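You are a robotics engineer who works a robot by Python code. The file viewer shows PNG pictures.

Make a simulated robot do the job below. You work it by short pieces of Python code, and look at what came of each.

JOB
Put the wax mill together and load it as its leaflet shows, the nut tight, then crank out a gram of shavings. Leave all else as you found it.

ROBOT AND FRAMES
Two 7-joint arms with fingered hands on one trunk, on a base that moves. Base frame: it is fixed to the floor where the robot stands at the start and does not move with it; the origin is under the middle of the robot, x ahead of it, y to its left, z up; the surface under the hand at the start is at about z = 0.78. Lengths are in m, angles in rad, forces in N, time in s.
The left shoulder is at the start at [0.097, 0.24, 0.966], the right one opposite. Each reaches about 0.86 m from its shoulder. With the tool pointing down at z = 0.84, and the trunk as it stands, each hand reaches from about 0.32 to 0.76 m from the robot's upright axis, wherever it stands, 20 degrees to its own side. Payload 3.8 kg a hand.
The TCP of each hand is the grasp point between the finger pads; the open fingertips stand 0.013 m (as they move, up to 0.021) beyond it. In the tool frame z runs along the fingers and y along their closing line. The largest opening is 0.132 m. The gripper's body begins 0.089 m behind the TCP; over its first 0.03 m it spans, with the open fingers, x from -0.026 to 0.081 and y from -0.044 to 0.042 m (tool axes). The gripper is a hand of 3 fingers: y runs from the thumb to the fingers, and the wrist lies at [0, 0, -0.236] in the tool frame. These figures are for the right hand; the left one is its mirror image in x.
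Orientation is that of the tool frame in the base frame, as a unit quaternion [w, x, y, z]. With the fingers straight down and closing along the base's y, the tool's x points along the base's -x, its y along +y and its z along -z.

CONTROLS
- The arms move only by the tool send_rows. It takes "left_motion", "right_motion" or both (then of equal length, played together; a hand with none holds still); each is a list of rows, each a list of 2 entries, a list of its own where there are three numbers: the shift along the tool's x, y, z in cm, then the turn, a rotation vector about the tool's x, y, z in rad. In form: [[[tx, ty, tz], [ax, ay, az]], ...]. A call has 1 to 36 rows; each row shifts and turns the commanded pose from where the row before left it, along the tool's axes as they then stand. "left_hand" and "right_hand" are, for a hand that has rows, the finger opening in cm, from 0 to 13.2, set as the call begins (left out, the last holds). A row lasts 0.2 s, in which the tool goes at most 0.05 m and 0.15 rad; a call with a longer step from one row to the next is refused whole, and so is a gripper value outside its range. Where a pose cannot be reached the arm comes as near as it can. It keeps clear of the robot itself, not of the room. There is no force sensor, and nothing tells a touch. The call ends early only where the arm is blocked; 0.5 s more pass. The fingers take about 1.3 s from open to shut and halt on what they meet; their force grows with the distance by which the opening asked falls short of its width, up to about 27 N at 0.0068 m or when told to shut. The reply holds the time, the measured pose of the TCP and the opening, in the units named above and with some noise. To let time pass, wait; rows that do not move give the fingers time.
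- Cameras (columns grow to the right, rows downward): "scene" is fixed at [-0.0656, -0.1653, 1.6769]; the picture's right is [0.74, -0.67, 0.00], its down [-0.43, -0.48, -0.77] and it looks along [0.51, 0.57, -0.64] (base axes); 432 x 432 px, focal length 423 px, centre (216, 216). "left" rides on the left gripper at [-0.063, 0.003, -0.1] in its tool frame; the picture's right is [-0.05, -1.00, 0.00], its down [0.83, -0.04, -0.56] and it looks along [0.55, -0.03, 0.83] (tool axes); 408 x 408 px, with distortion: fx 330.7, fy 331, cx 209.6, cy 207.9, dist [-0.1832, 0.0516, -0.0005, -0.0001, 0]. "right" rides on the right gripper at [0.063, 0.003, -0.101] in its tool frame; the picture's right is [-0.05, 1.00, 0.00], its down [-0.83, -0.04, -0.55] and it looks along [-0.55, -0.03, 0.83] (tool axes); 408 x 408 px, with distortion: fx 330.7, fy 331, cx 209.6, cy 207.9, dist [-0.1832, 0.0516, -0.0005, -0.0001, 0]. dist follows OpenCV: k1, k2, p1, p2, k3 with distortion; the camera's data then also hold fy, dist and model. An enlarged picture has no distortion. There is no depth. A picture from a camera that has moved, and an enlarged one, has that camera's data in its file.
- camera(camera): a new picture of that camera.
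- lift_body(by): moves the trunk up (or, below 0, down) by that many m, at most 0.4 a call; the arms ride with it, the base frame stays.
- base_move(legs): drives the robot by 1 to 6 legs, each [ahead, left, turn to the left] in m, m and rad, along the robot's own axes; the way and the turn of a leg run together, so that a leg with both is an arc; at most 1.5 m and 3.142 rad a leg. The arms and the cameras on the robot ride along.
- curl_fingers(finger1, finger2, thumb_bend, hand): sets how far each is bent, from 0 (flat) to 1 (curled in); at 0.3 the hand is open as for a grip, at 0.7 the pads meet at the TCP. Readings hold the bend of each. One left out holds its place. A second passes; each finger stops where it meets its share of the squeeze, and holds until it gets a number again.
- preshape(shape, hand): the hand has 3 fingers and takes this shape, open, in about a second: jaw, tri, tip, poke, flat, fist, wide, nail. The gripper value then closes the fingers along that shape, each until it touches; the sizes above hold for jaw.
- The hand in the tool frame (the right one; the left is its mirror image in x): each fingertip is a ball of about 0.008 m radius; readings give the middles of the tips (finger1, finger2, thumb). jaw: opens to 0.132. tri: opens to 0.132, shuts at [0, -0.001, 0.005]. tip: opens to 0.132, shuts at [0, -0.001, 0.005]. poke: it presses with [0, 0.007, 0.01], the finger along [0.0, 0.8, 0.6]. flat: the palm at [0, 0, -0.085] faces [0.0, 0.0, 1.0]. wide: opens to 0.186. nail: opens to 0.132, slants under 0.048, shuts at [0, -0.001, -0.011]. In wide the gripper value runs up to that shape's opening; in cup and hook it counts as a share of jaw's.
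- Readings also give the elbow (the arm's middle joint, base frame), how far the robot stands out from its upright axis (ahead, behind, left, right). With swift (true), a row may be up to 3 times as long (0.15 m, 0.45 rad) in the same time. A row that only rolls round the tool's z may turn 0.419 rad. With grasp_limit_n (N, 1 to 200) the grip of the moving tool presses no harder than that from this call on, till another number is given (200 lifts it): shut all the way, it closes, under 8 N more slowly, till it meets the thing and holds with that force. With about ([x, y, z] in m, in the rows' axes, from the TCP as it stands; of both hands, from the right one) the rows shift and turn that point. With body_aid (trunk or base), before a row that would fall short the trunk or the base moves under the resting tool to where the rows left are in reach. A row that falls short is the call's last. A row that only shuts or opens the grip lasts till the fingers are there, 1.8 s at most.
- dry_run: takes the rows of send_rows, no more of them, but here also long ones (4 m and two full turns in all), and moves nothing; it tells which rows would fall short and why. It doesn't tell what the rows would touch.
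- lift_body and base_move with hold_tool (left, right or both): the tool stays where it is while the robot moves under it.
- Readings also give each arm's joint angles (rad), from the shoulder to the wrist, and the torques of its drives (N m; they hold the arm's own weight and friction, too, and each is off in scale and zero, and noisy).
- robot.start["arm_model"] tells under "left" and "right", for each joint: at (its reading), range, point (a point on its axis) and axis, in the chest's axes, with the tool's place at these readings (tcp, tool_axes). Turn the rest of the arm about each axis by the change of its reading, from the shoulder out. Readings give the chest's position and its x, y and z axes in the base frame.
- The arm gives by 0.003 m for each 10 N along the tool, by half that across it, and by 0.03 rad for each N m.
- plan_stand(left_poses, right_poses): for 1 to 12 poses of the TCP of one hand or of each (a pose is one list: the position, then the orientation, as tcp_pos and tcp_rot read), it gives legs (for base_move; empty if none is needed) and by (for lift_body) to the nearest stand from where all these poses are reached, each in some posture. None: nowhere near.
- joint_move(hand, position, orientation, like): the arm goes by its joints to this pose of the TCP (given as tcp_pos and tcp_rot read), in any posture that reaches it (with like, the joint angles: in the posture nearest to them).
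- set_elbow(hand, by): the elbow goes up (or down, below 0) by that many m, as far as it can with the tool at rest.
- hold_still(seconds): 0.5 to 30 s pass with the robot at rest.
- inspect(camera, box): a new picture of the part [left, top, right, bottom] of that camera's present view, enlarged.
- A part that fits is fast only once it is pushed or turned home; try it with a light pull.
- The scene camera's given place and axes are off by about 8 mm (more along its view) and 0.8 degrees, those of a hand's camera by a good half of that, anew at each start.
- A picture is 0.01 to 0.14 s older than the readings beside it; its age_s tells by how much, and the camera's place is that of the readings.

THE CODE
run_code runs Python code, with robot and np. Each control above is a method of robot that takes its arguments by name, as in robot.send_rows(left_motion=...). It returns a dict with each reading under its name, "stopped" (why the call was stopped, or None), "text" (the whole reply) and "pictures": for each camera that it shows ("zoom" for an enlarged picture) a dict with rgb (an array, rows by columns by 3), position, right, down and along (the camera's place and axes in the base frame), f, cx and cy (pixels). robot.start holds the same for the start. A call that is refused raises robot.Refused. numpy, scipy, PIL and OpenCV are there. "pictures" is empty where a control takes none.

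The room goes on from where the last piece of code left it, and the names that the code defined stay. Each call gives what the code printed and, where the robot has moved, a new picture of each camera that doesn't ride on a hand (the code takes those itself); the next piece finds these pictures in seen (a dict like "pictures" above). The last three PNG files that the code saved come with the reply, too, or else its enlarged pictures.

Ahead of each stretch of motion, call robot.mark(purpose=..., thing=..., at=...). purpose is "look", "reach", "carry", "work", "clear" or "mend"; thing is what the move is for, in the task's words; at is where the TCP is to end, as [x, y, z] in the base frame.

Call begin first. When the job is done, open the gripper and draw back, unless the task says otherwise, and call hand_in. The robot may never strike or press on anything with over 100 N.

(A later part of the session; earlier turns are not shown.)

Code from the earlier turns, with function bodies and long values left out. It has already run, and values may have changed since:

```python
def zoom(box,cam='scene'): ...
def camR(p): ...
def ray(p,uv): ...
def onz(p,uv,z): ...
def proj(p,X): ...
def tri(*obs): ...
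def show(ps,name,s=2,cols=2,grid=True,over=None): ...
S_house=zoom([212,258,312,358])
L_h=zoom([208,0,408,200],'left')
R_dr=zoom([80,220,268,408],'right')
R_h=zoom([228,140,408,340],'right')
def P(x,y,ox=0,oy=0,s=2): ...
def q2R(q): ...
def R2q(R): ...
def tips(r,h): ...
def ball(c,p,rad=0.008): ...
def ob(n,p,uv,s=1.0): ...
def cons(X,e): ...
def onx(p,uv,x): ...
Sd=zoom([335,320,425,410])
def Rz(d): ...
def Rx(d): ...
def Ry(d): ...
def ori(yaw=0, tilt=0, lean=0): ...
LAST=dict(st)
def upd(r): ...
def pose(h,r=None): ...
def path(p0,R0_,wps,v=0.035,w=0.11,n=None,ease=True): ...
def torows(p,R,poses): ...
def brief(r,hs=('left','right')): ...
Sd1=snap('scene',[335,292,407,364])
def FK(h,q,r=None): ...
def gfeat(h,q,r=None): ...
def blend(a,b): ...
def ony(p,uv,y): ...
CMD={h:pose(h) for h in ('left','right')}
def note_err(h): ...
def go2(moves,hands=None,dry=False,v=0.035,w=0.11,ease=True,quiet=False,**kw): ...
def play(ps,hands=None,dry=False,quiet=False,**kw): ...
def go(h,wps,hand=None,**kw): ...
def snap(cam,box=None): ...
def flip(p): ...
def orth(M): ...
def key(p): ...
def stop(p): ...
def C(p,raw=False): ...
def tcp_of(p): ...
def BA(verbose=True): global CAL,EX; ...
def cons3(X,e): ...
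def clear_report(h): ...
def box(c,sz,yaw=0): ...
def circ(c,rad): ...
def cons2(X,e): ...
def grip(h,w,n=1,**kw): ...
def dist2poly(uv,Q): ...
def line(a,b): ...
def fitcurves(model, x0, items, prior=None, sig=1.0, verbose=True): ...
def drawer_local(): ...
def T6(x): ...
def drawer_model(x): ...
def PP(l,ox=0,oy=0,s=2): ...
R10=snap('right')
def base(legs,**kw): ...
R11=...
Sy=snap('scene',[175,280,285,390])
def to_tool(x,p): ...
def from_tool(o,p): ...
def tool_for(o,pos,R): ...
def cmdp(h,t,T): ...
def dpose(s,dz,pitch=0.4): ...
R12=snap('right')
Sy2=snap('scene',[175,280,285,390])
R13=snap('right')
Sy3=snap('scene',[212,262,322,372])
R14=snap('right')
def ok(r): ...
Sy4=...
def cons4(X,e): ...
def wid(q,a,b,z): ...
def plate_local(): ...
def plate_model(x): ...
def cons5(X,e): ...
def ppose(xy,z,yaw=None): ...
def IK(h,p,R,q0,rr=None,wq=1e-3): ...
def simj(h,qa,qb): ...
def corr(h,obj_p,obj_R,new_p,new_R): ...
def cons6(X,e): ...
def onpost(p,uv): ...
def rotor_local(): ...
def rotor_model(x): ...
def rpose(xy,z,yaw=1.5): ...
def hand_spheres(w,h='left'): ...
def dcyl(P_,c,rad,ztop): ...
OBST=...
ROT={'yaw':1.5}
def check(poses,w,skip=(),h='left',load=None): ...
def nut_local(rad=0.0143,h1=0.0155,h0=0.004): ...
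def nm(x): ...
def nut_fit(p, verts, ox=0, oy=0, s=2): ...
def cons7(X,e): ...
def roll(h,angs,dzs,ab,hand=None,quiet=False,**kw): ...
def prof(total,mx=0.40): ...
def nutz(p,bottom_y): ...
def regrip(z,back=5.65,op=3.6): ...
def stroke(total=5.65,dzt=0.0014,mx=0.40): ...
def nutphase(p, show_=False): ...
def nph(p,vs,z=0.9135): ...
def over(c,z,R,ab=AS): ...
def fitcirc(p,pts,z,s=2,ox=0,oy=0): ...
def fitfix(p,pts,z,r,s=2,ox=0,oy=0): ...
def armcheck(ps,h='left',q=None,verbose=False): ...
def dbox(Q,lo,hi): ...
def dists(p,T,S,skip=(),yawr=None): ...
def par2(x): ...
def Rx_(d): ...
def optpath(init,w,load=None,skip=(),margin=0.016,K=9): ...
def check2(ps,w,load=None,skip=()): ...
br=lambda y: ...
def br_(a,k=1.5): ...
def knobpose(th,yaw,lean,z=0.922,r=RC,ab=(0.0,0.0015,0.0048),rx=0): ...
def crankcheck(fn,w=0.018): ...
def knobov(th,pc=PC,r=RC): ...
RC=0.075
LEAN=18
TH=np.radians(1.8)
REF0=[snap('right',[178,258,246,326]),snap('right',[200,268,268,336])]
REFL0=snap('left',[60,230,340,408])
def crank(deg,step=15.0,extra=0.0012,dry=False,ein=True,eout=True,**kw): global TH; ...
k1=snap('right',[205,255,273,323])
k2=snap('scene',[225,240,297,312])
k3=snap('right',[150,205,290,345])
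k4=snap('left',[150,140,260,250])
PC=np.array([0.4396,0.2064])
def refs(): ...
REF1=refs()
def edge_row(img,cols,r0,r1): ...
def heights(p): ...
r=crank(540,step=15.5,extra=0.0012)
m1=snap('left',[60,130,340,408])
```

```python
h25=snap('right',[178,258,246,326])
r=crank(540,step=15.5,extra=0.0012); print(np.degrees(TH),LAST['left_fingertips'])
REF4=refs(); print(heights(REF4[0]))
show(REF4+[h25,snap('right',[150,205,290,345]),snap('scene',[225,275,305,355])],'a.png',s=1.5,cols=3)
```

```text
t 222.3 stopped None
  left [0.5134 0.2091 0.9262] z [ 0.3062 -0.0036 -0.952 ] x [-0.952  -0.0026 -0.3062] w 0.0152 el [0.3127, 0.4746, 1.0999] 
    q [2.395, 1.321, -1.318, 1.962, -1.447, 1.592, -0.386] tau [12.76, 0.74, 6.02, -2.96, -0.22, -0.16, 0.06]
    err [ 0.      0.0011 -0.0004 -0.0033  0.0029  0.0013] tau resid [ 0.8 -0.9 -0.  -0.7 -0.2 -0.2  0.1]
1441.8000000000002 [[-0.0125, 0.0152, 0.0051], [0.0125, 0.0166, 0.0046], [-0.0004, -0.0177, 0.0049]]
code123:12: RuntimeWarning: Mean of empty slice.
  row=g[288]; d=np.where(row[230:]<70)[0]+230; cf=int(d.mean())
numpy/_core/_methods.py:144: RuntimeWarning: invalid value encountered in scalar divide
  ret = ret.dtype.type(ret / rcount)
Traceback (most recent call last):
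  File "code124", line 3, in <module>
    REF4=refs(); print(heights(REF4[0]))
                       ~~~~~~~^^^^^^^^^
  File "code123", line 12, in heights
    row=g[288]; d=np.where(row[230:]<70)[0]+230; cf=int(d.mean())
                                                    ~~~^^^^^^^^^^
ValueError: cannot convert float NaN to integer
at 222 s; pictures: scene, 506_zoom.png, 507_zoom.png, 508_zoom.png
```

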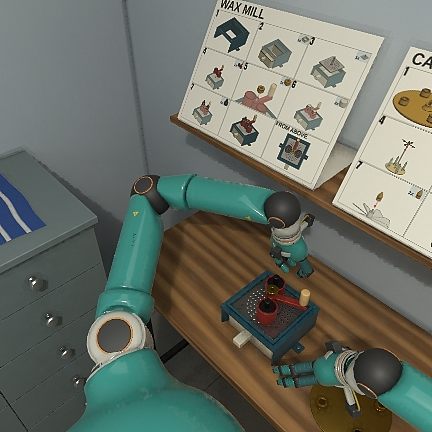

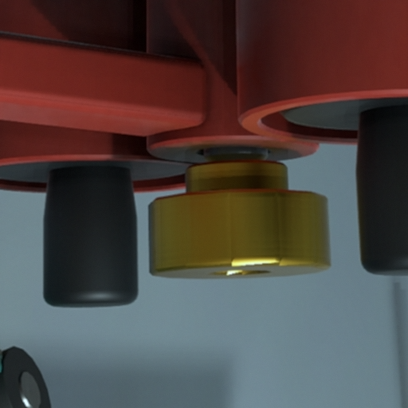

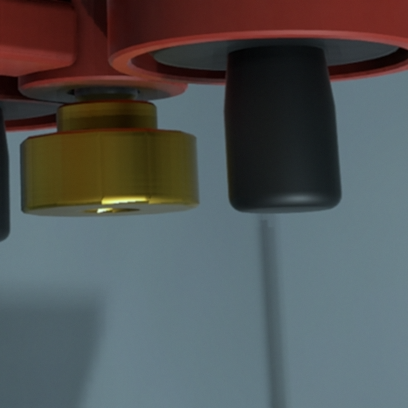

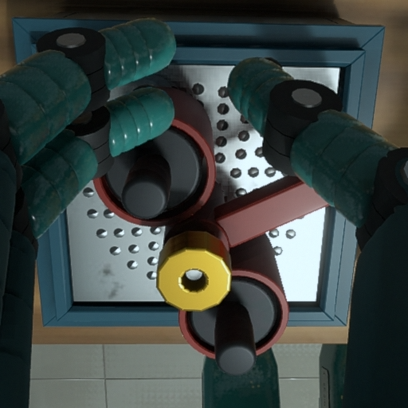

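```python
k1=snap('right',[110,240,250,380]); k2=snap('scene',[245,255,325,335]); lf=snap('left')
TK=np.radians(-58)
show([C(k1),C(k2),br_(lf,1.1),br_(REF4[2],1.1)],'a.png',s=2,cols=2,over=knobov(TK,PC,RC))
show([br_(REFL0,1.4),br_(REF1[2],1.4)],'b.png',s=2.4,cols=2)
```

```text
at 222 s; pictures: a.png, b.png
```

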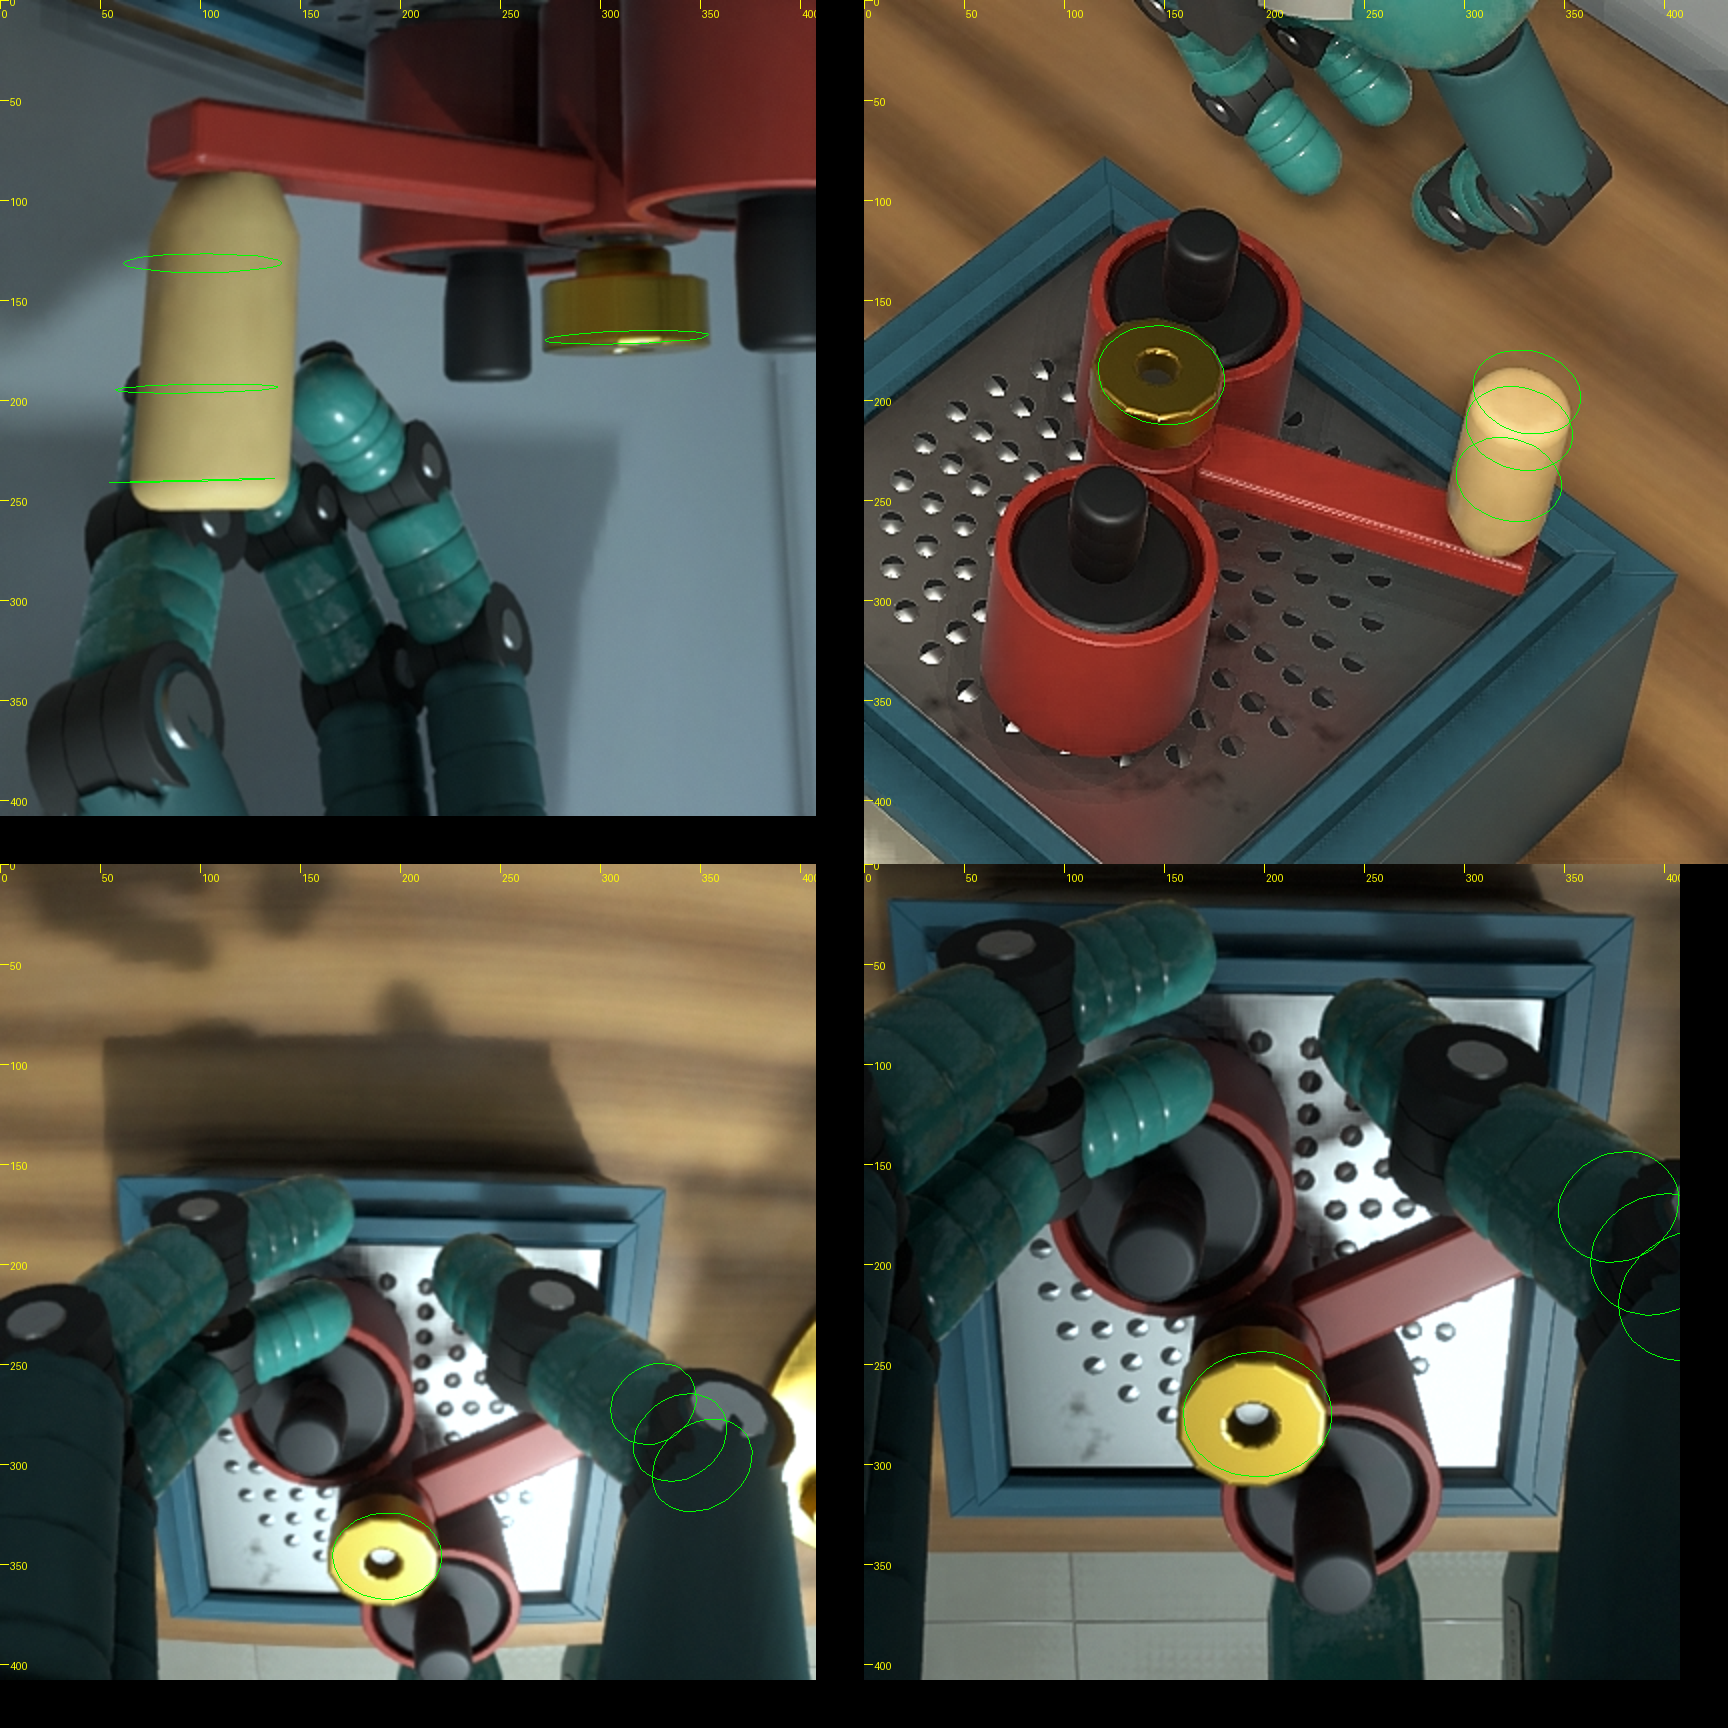

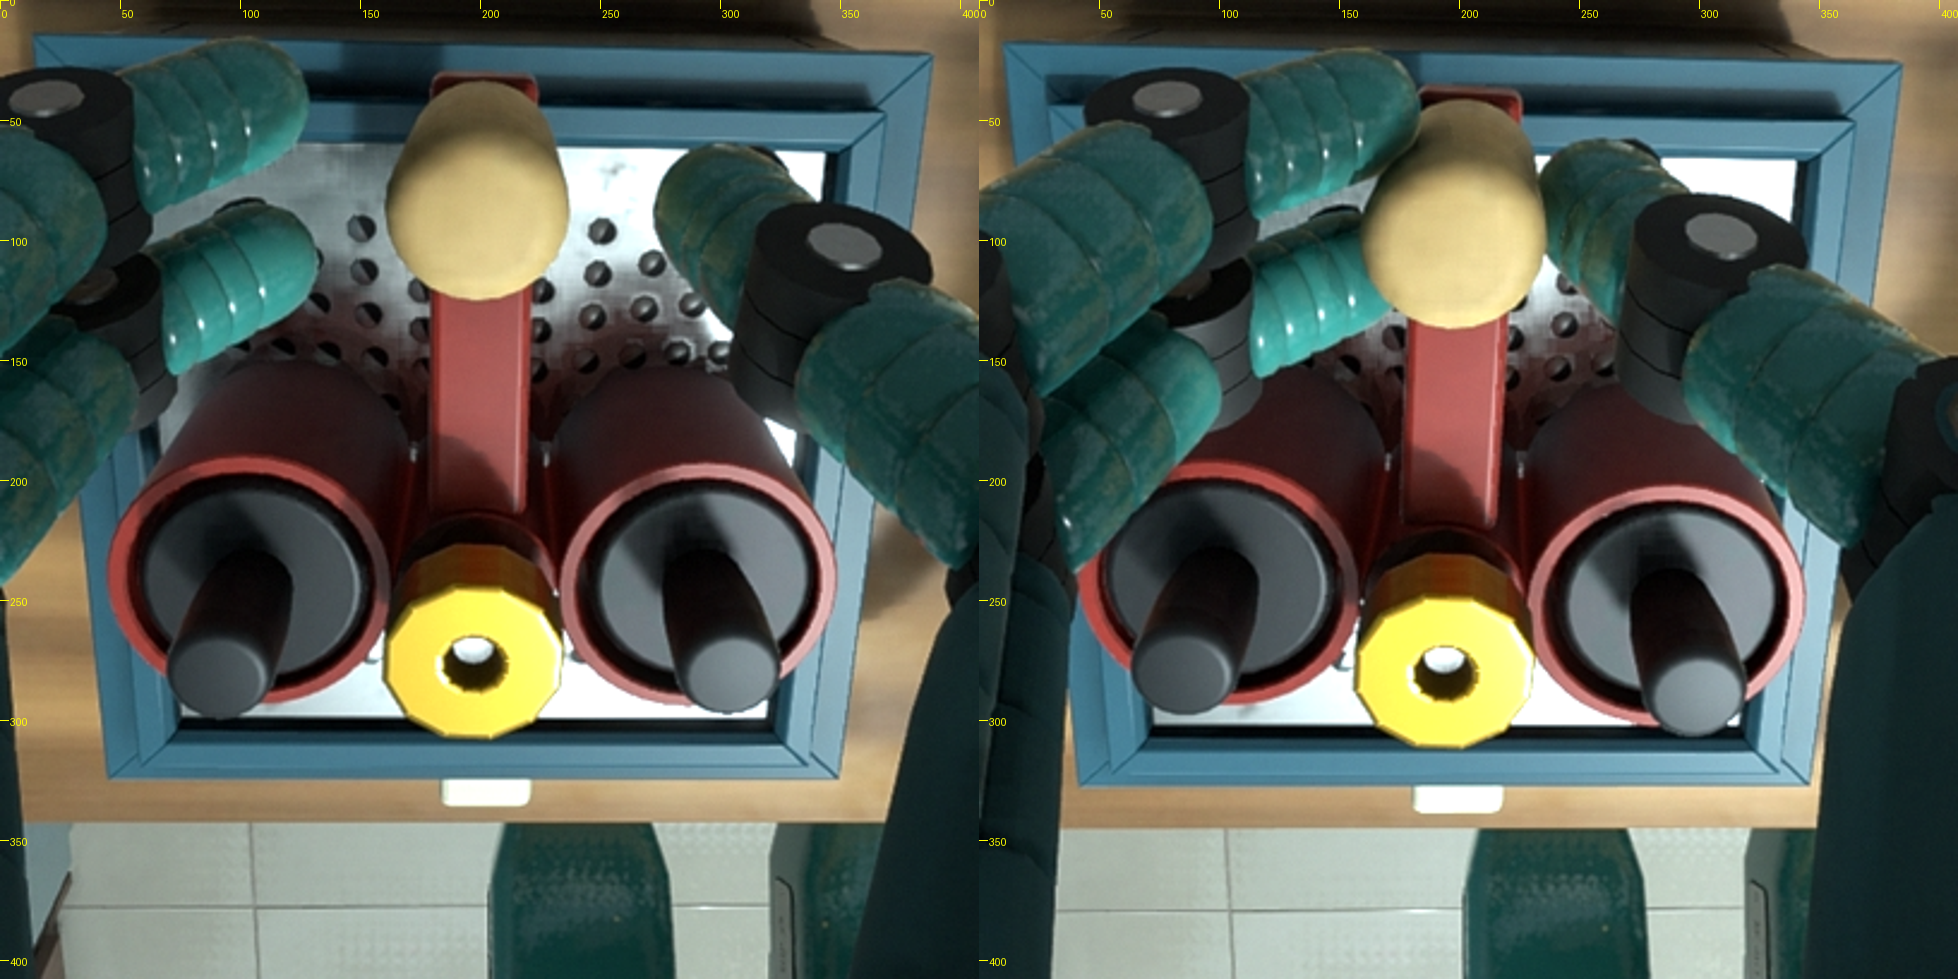

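```python
def stemxy(p,pts,s,ox=0,oy=0,z=0.9145): return [onz(C(p),P(x,y,ox,oy,s),z)[:2] for x,y in pts]
def zat(p,col,row,xy,back):
    o,d=ray(C(p),(col,row)); h=d[:2]/np.linalg.norm(d[:2]); L=(np.array(xy)-o[:2])@h+back
    return o[2]+d[2]/np.linalg.norm(d[:2])*L
def findstems(p,row):
    im=p['rgb'][row].astype(float); m=(im.max(1)<62)&(im[:,2]>=im[:,0]-1); out=[];i=0
    while i<408:
        if m[i]:
            j=i
            while j<408 and m[j]: j+=1
            if j-i>30: out.append((i,j))
            i=j
        i+=1
    return out
def zz(p,col,r0,r1,xy,back,hw=12): return zat(p,col,edge_row(p['rgb'],range(col-hw,col+hw),r0,r1),xy,back)
# stems A (left cup at the start), B (right cup), nut
A,B,N=stemxy(REFL0,[(218,672),(729,668),(473,662)],2.4); print(A,B,N)
zn=zz(REF0[0],240,268,296,N,0.012); print('0',[round((zz(REF0[0],c,r0,r1,xy,0.0055)-zn)*1000,2) for c,r0,r1,xy in ((323,280,322,A),(124,262,300,B))],zn)
A,B,N=stemxy(REF1[2],[(1182,668),(1693,690),(1445,673)],2.4,979); print(A,B,N)
zn=zz(REF1[0],240,266,296,N,0.012); print('1',[round((zz(REF1[0],c,r0,r1,xy,0.0055)-zn)*1000,2) for c,r0,r1,xy in ((313,280,322,A),(141,260,300,B))],zn)
A,B,N=stemxy(REF4[2],[(1153,1262),(1335,1572),(1251,1422)],2,864,864); print(A,B,N)
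zn=zz(REF4[0],240,268,296,N,0.012); zn2=zz(REF4[1],110,204,235,N,0.012)
print('4',round((zz(REF4[0],91,288,330,A,0.0055)-zn)*1000,2),round((zz(REF4[1],286,195,235,B,0.0055,8)-zn2)*1000,2),zn,zn2)
show([h25],'a.png',s=2)
```

```text
[0.4362 0.245 ] [0.4393 0.1688] [0.4391 0.2073]
0 [np.float64(2.7), np.float64(2.78)] 0.9155544633470366
[0.4392 0.2452] [0.4377 0.1687] [0.4396 0.2064]
1 [np.float64(2.56), np.float64(2.77)] 0.915294695979819
[0.4706 0.2255] [0.4056 0.1902] [0.4391 0.2076]
4 2.82 2.71 0.9153646039292352 0.9153635435228815
at 222 s; pictures: a.png
```

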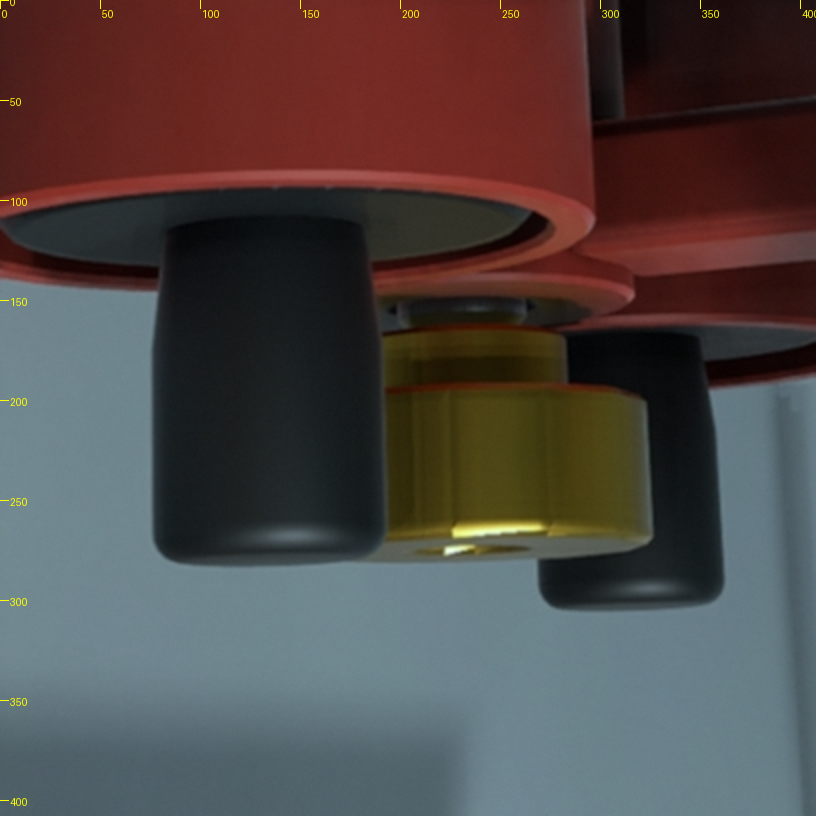

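```python
l1=snap('scene',[245,22,317,94]); l2=snap('scene',[290,35,362,107]); l3=snap('scene',[190,50,262,122]); l4=snap('scene',[200,0,330,60])
show([R_dr,S_house,L_h,R_h,Sd,Sd1],'b.png',s=1.5,cols=3,grid=False)
show([l1,l2,l3,l4],'a.png',s=2,cols=2,grid=False)
```

```text
at 222 s; pictures: b.png, a.png
```

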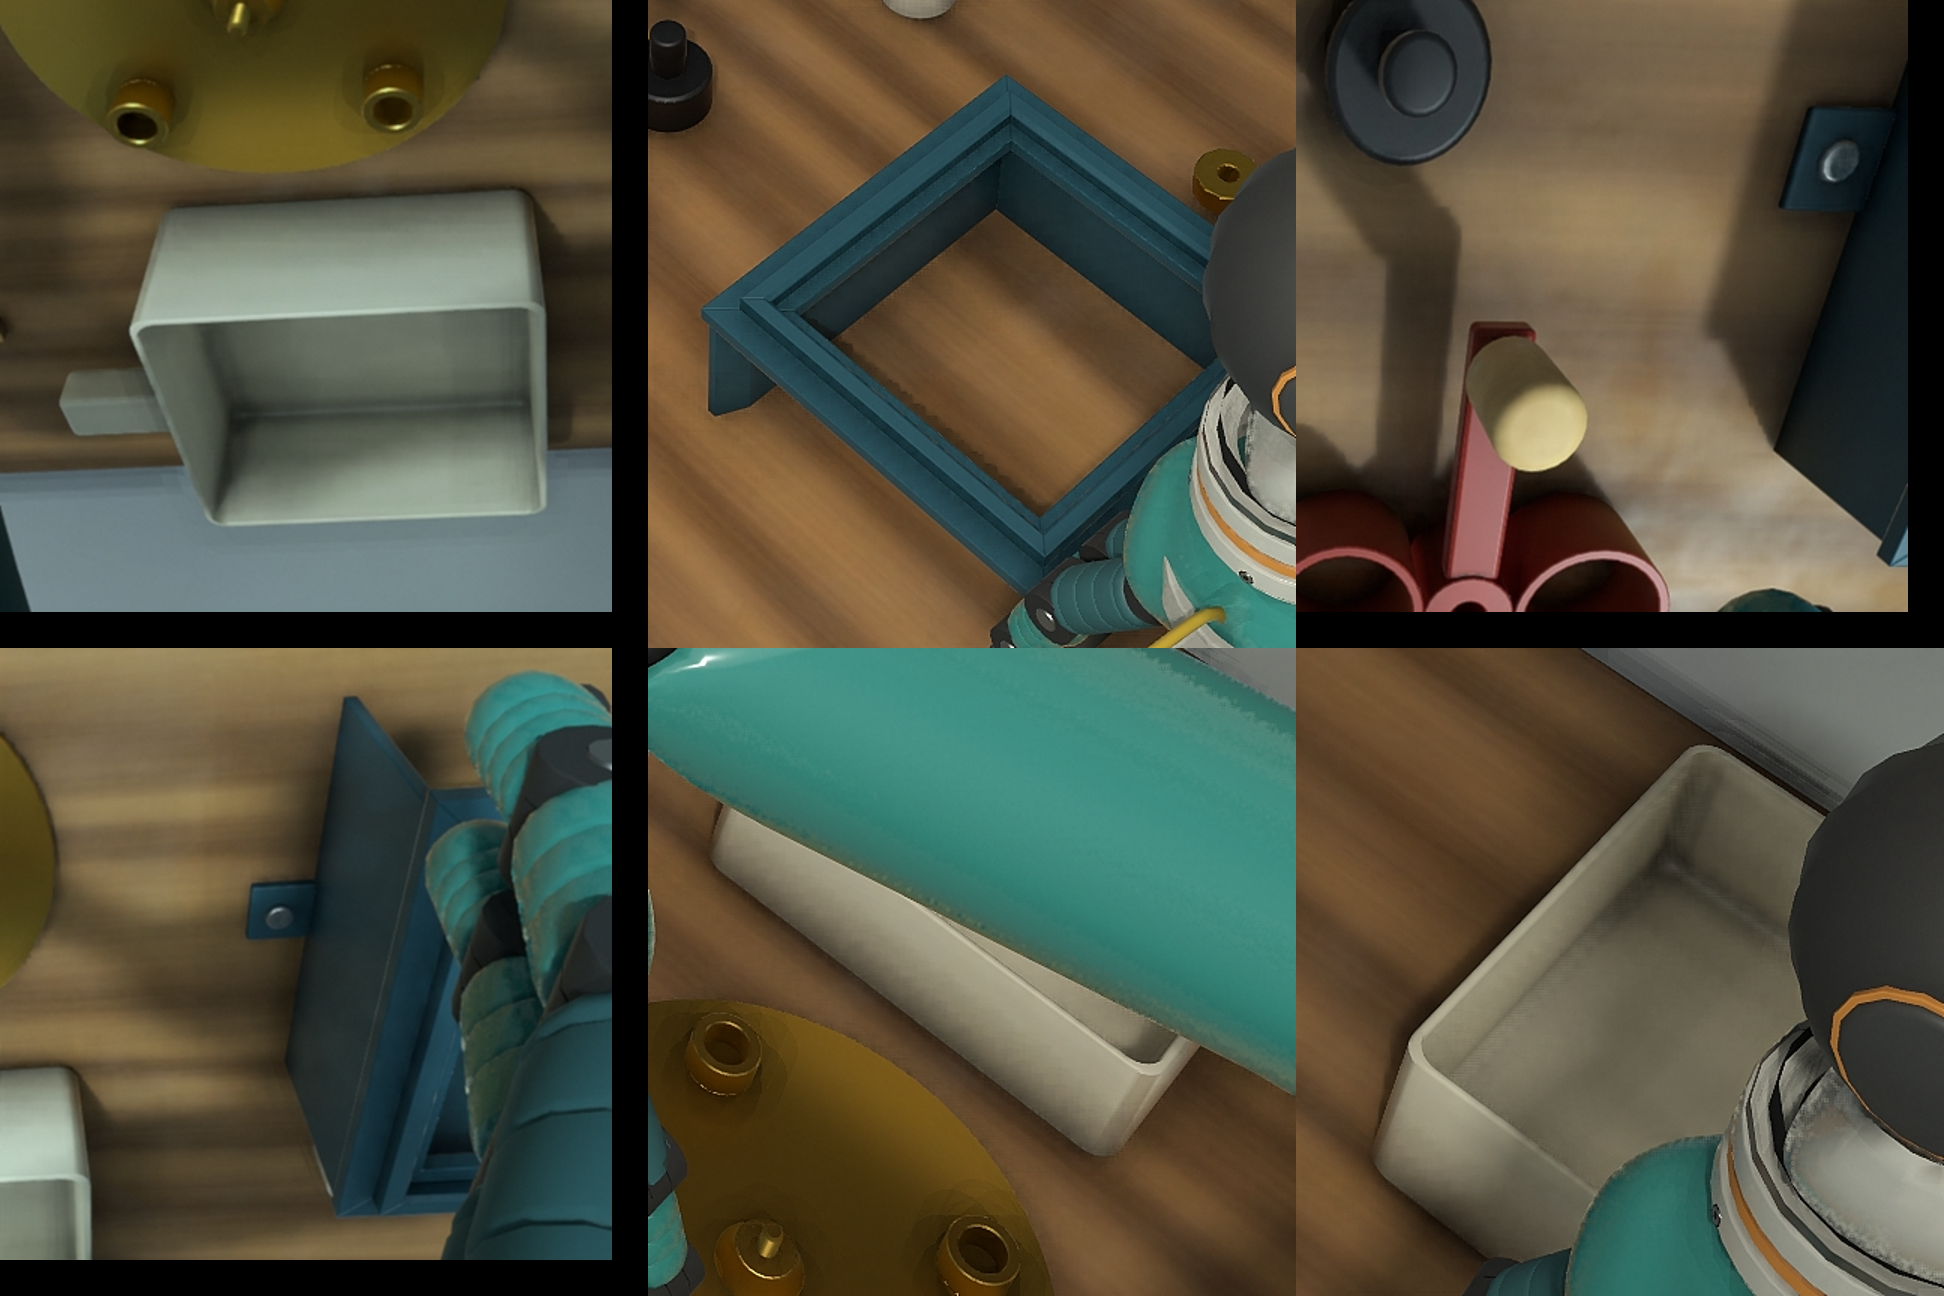

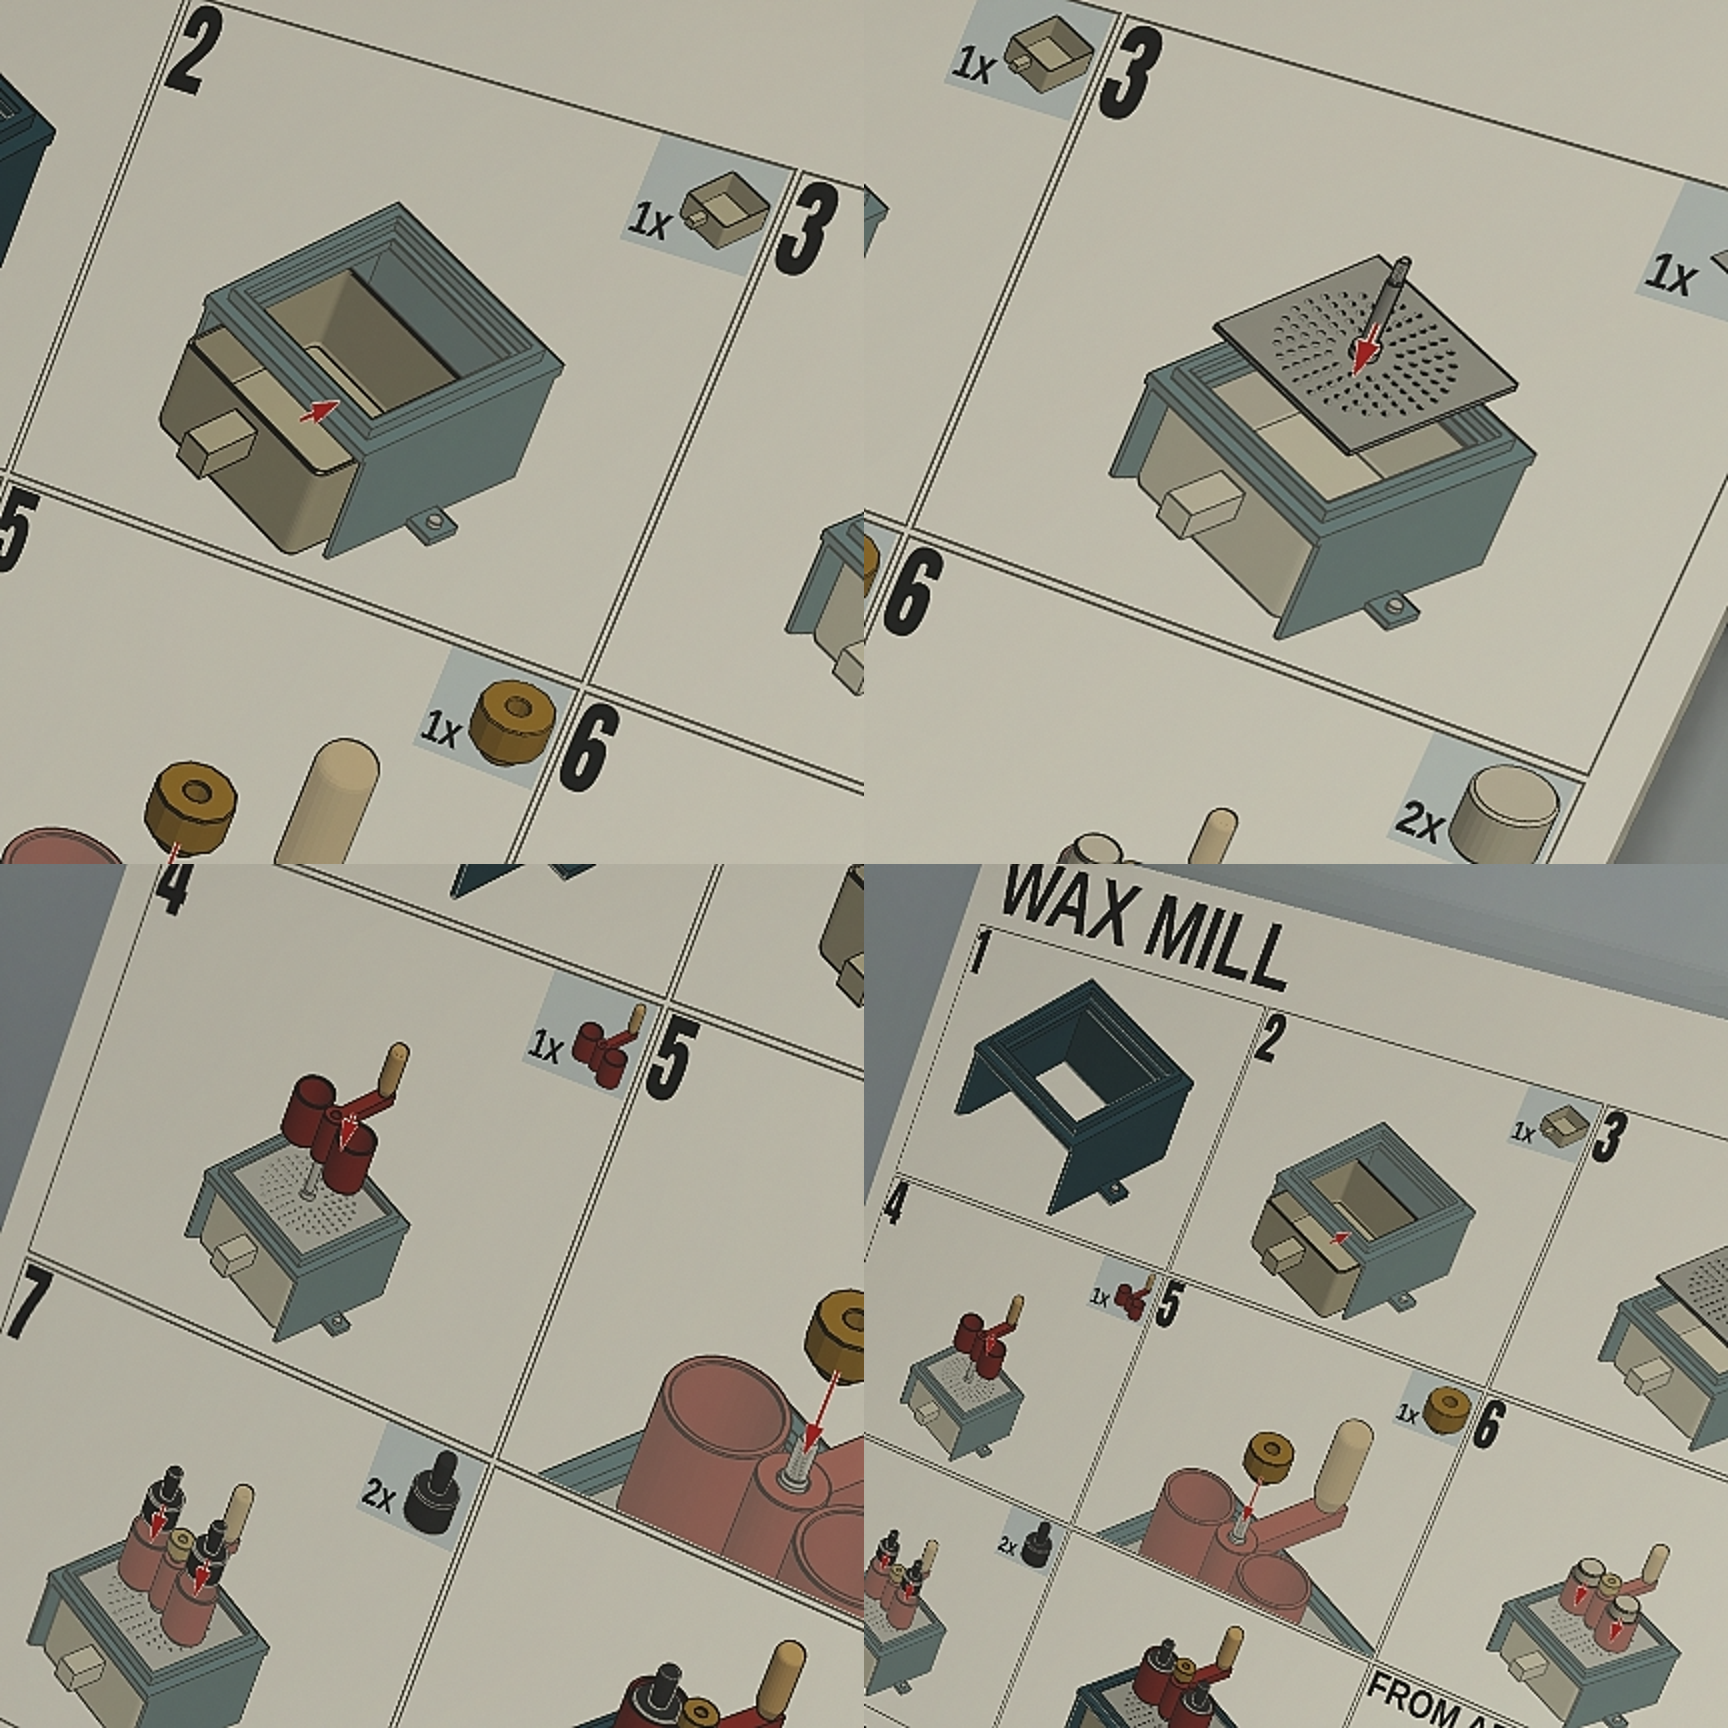

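```python
L_=[('R10',R10),('R11',R11),('R12',R12),('Sy',Sy),('R13',R13),('Sy2',Sy2),('R14',R14),('Sy3',Sy3),('Sy4',Sy4)]
for n,p in L_:
    if 'tcp' in p: print(n,p['tcp'][0],p['tcp'][1][:,2].round(3),p['tcp'][1][:,0].round(3))
show([p for n,p in L_],'a.png',s=1.45,cols=3,grid=False)
print(LAST['right_joint angles'],CMD['right'],LAST['right_grip_width'])
```

```text
R10 [0.3214 0.1489 0.9155] [ 0.277  0.009 -0.961] [-0.961 -0.023 -0.277]
R11 [0.1827 0.1987 0.9148] [ 0.277  0.01  -0.961] [-0.96  -0.025 -0.277]
R12 [0.1751 0.2004 0.8273] [ 0.321  0.033 -0.946] [-0.947 -0.017 -0.322]
R13 [0.3306 0.2056 0.8267] [ 0.323  0.029 -0.946] [-0.946 -0.017 -0.324]
R14 [0.3401 0.2044 0.824 ] [ 0.323  0.032 -0.946] [-0.946 -0.021 -0.324]
[2.344, 1.279, -1.302, 2.41, 1.66, -0.976, -1.037] (array([0.3762, 0.0299, 0.89  ]), array([[-0.2809, -0.9394,  0.1967],
       [-0.7695,  0.343 ,  0.5388],
       [-0.5736, -0.    , -0.8192]])) 0.1315
at 222 s; pictures: a.png
```

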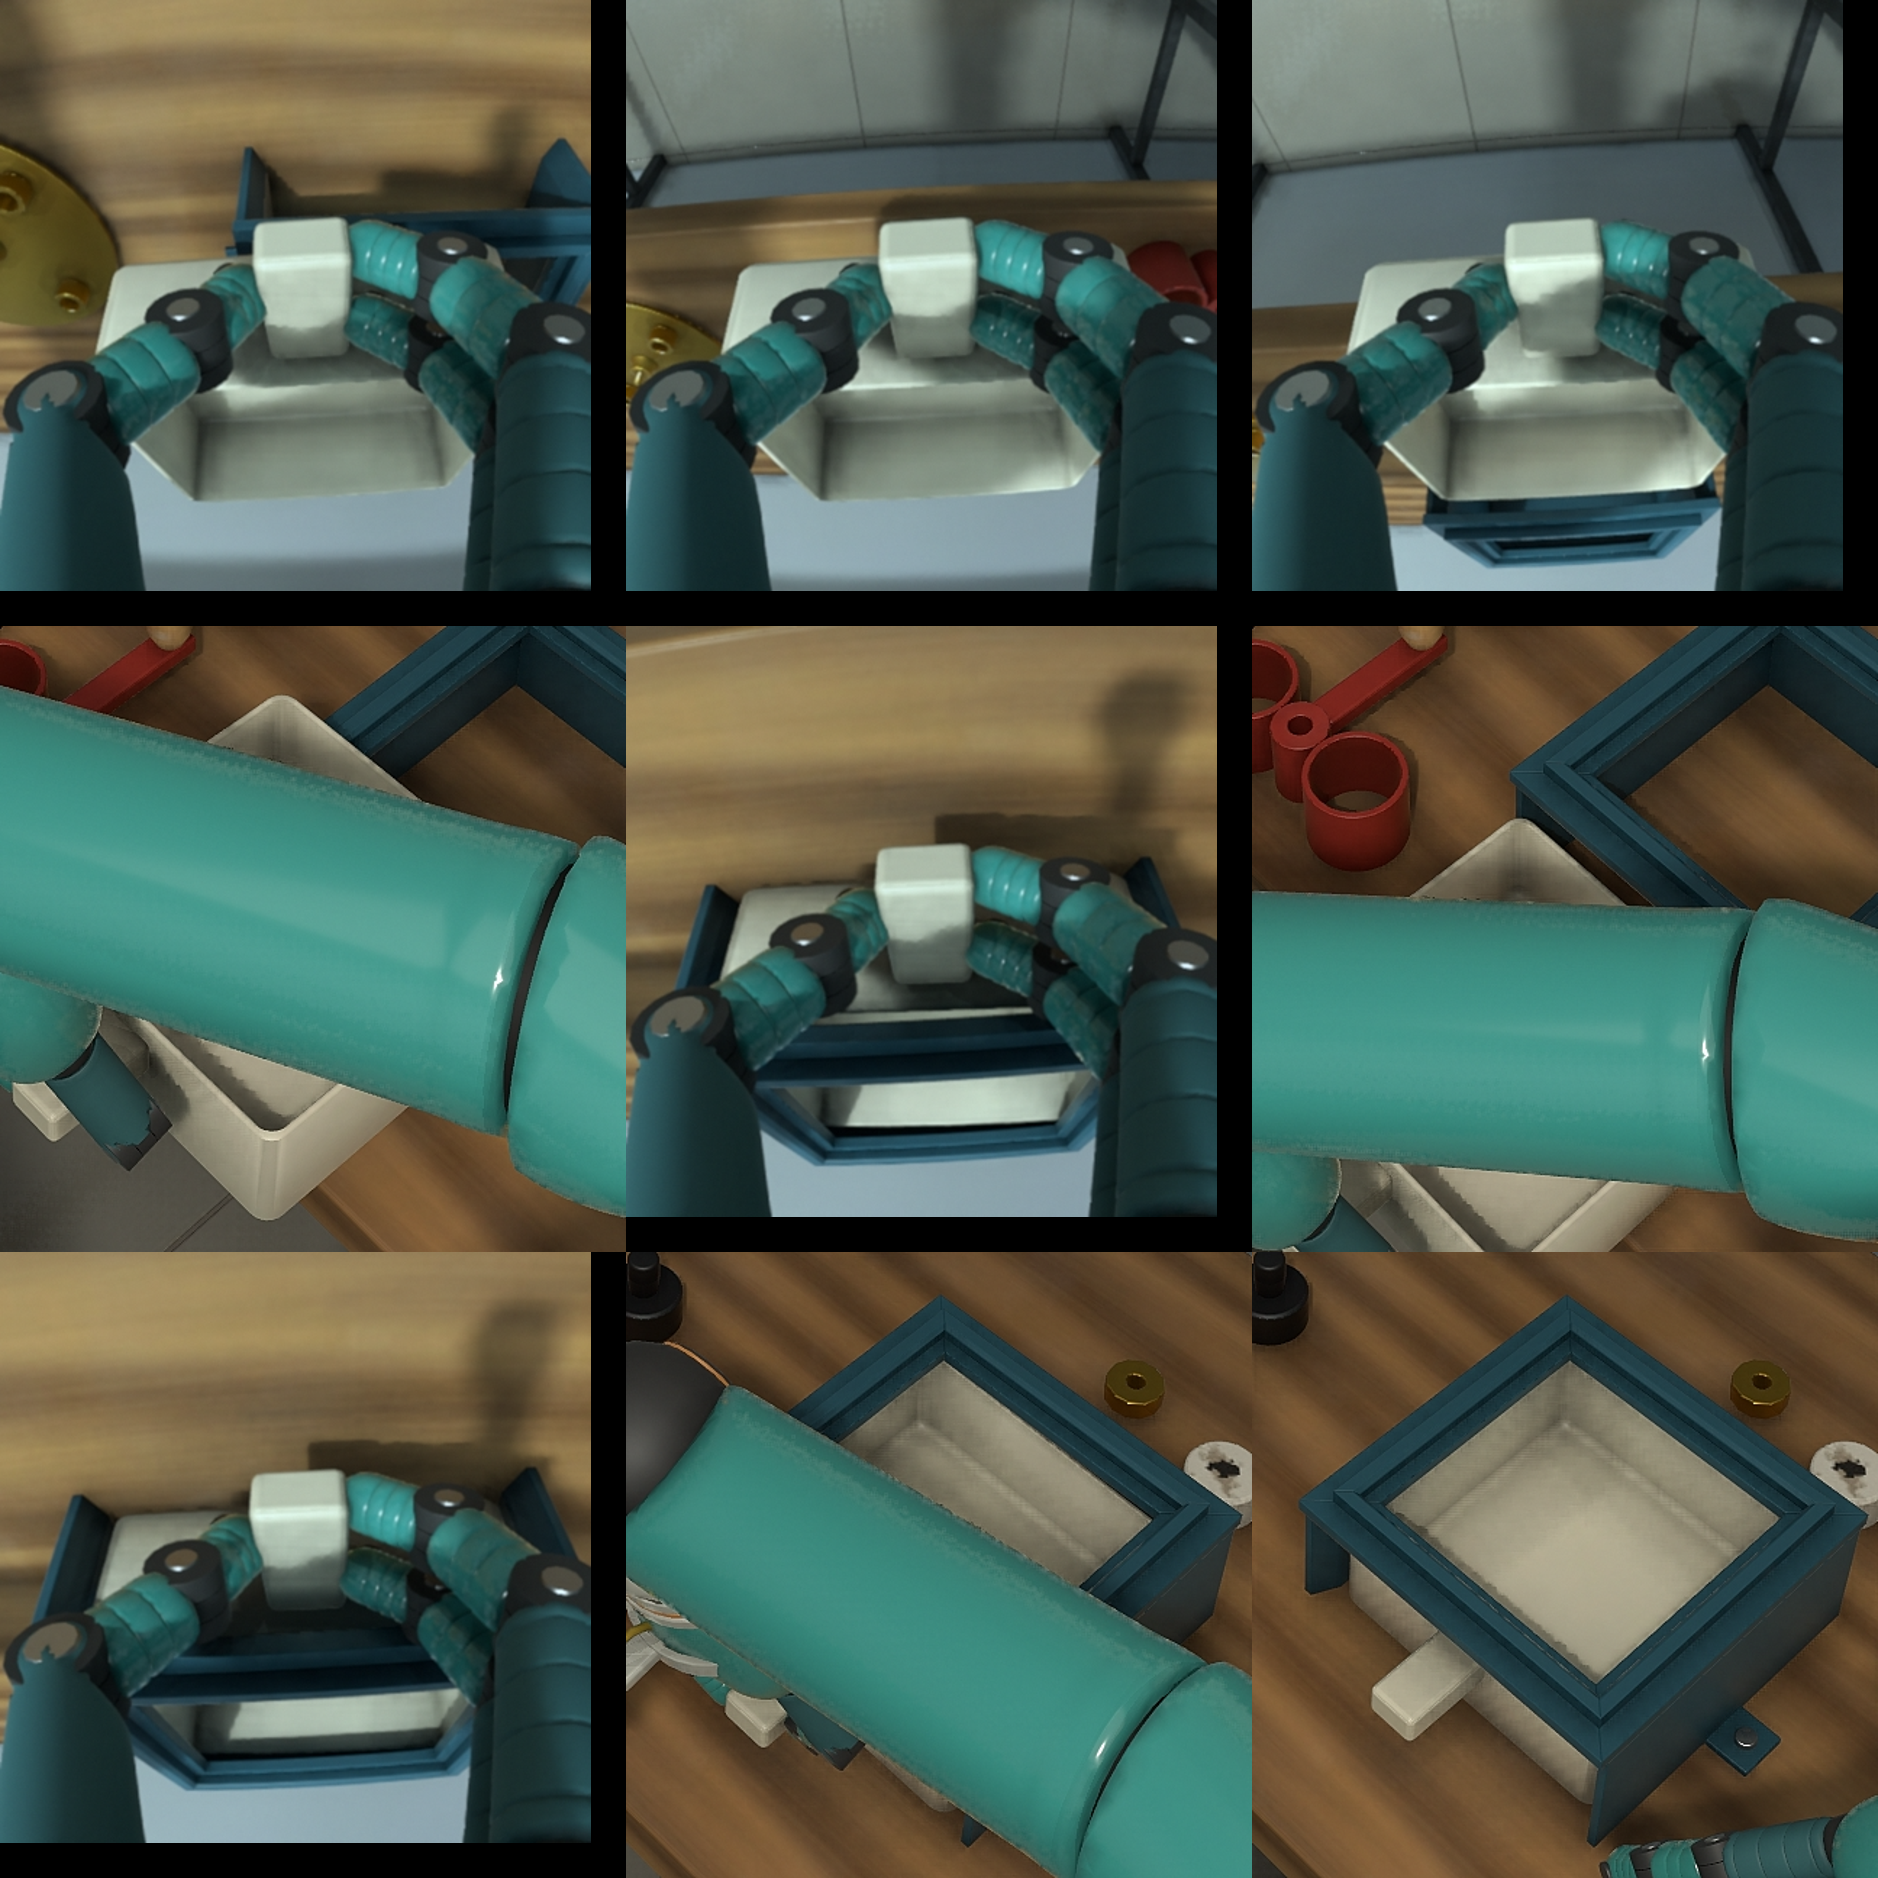

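```python
ROT['yaw']=-61; OBST['wR']=((0.4056,0.1902),0.009,0.919); OBST['wL']=((0.4706,0.2255),0.009,0.919)
def check3(ps,w,h,skip=('rhand',)):
    out={}
    for i,(p,T) in enumerate(ps):
        ww=w[min(i,len(w)-1)] if isinstance(w,list) else w
        for k,v in dists(p,T,hand_spheres(ww,h),skip).items():
            if k not in out or v.min()<out[k][0]: out[k]=(round(float(v.min()),3),i)
    print({k:v for k,v in out.items() if v[0]<0.03})
RH=ori(1.6,19); print(RH[:,2],RH[:,0]); UX=Rz(1.54)[:,0]
PH=np.array([0.3385,0.2044,0.8245])
wr=[((0.345,0.075,0.897),ori(48,30)),((0.315,0.15,0.89),ori(18,22)),(cmdp('right',PH+[-0.02,0,0.045],RH)),cmdp('right',PH+[-0.008,0,0.02],RH)]
psr=path(*CMD['right'],wr); check3(psr,[0.132,0.115,0.10,0.08,0.06,0.045],'right')
q=np.array(LAST['right_joint angles'])
for p,R in psr+[cmdp('right',PH,RH),cmdp('right',PH-0.09*UX,RH)]:
    q,e=IK('right',p,R,q); el=FK('right',q)[2][3]; print(p.round(3),q.round(2),round(e,4),el.round(3),round(np.hypot(el[0]-0.417,el[1]+0.42),3))
r=play({'right':psr+path(*psr[-1],[cmdp('right',PH,RH),cmdp('right',PH-0.09*UX,RH)])},dry=True)
p0,R0=CMD['left']
wl=[(p0+[-0.012,0.02,0.018],ori(8,0,17)),((0.44,0.29,0.955),ori(45,0,8)),((0.365,0.325,0.935),ori(90,0,0))]
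psl=path(p0,R0,wl); check3(psl,[0.016,0.03,0.05,0.07,0.09,0.11,0.132],'left'); armcheck(psl); r=play({'left':psl},dry=True)
Sa_=hand_spheres(0.132); Qa=psl[-1][0]+Sa_[:,:3]@psl[-1][1].T; Sb_=hand_spheres(0.045,'right')
for p,R in (psr[-1],cmdp('right',PH,RH),cmdp('right',PH-0.09*UX,RH)):
    Qb=p+Sb_[:,:3]@R.T; print('hands apart',(np.linalg.norm(Qa[:,None]-Qb[None],axis=2)-Sa_[:,3][:,None]-Sb_[:,3][None]).min().round(3))
```

```text
[ 0.3254  0.0091 -0.9455] [-0.9451 -0.0264 -0.3256]
{'housing': (0.001, 13)}
[0.373 0.033 0.891] [ 2.36  1.27 -1.31  2.42  1.65 -0.99 -0.98] 0.0 [ 0.326 -0.39   1.091] 0.096
[0.367 0.042 0.893] [ 2.4   1.21 -1.31  2.43  1.6  -1.03 -0.82] 0.0 [ 0.334 -0.374  1.1  ] 0.095
[0.358 0.054 0.895] [ 2.47  1.12 -1.32  2.44  1.56 -1.1  -0.6 ] 0.0 [ 0.345 -0.346  1.115] 0.103
[0.349 0.067 0.897] [ 2.53  1.02 -1.34  2.42  1.55 -1.17 -0.41] 0.0 [ 0.354 -0.315  1.13 ] 0.122
[0.342 0.081 0.897] [ 2.58  0.92 -1.35  2.39  1.55 -1.23 -0.24] 0.0 [ 0.359 -0.282  1.143] 0.149
[0.334 0.094 0.896] [ 2.63  0.83 -1.36  2.34  1.58 -1.28 -0.09] 0.0 [ 0.361 -0.25   1.154] 0.179
[0.326 0.109 0.895] [ 2.67  0.73 -1.38  2.28  1.61 -1.31  0.04] 0.0 [ 0.36  -0.218  1.164] 0.21
[0.32  0.124 0.894] [ 2.7   0.64 -1.39  2.21  1.65 -1.35  0.15] 0.0 [ 0.357 -0.188  1.17 ] 0.24
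[0.316 0.14  0.891] [ 2.73  0.55 -1.4   2.12  1.69 -1.38  0.24] 0.0 [ 0.352 -0.159  1.173] 0.269
[0.315 0.159 0.889] [ 2.75  0.47 -1.42  2.02  1.73 -1.4   0.31] 0.0 [ 0.347 -0.132  1.173] 0.296
[0.316 0.185 0.883] [ 2.76  0.37 -1.44  1.89  1.76 -1.42  0.37] 0.0 [ 0.341 -0.101  1.168] 0.328
[0.319 0.202 0.872] [ 2.76  0.3  -1.46  1.78  1.78 -1.43  0.43] 0.0 [ 0.337 -0.078  1.16 ] 0.351
[0.326 0.202 0.856] [ 2.73  0.28 -1.49  1.78  1.75 -1.42  0.45] 0.0 [ 0.341 -0.075  1.151] 0.353
[0.332 0.202 0.844] [ 2.71  0.28 -1.51  1.78  1.73 -1.4   0.45] 0.0 [ 0.344 -0.074  1.145] 0.353
[0.34  0.202 0.824] [ 2.68  0.27 -1.55  1.77  1.69 -1.37  0.45] 0.0 [ 0.35  -0.073  1.134] 0.354
[0.25  0.2   0.824] [ 2.77  0.17 -1.47  1.91  1.74 -1.38  0.7 ] 0.0 [ 0.322 -0.04   1.151] 0.392
20 every row is in reach
right fingertips at the last pose, as now bent (base frame): [[0.236, 0.278, 0.817], [0.259, 0.278, 0.825], [0.251, 0.129, 0.822]]
{'shelf': (0.024, 1), 'knob': (0.026, 0), 'cups': (0.018, 0), 'wL': (0.013, 0)}
forearm axis to shelf 0.067 q min [ 2.4   1.34 -1.36  1.97 -1.44  1.6  -0.36] max [ 2.5   1.77 -1.3   2.19 -1.04  1.79  1.02]
17 every row is in reach
left fingertips at the last pose, as now bent (base frame): [[0.35, 0.337, 0.93], [0.349, 0.313, 0.93], [0.382, 0.325, 0.931]]
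hands apart 0.054
hands apart 0.057
hands apart 0.078
at 222 s; pictures: scene
```

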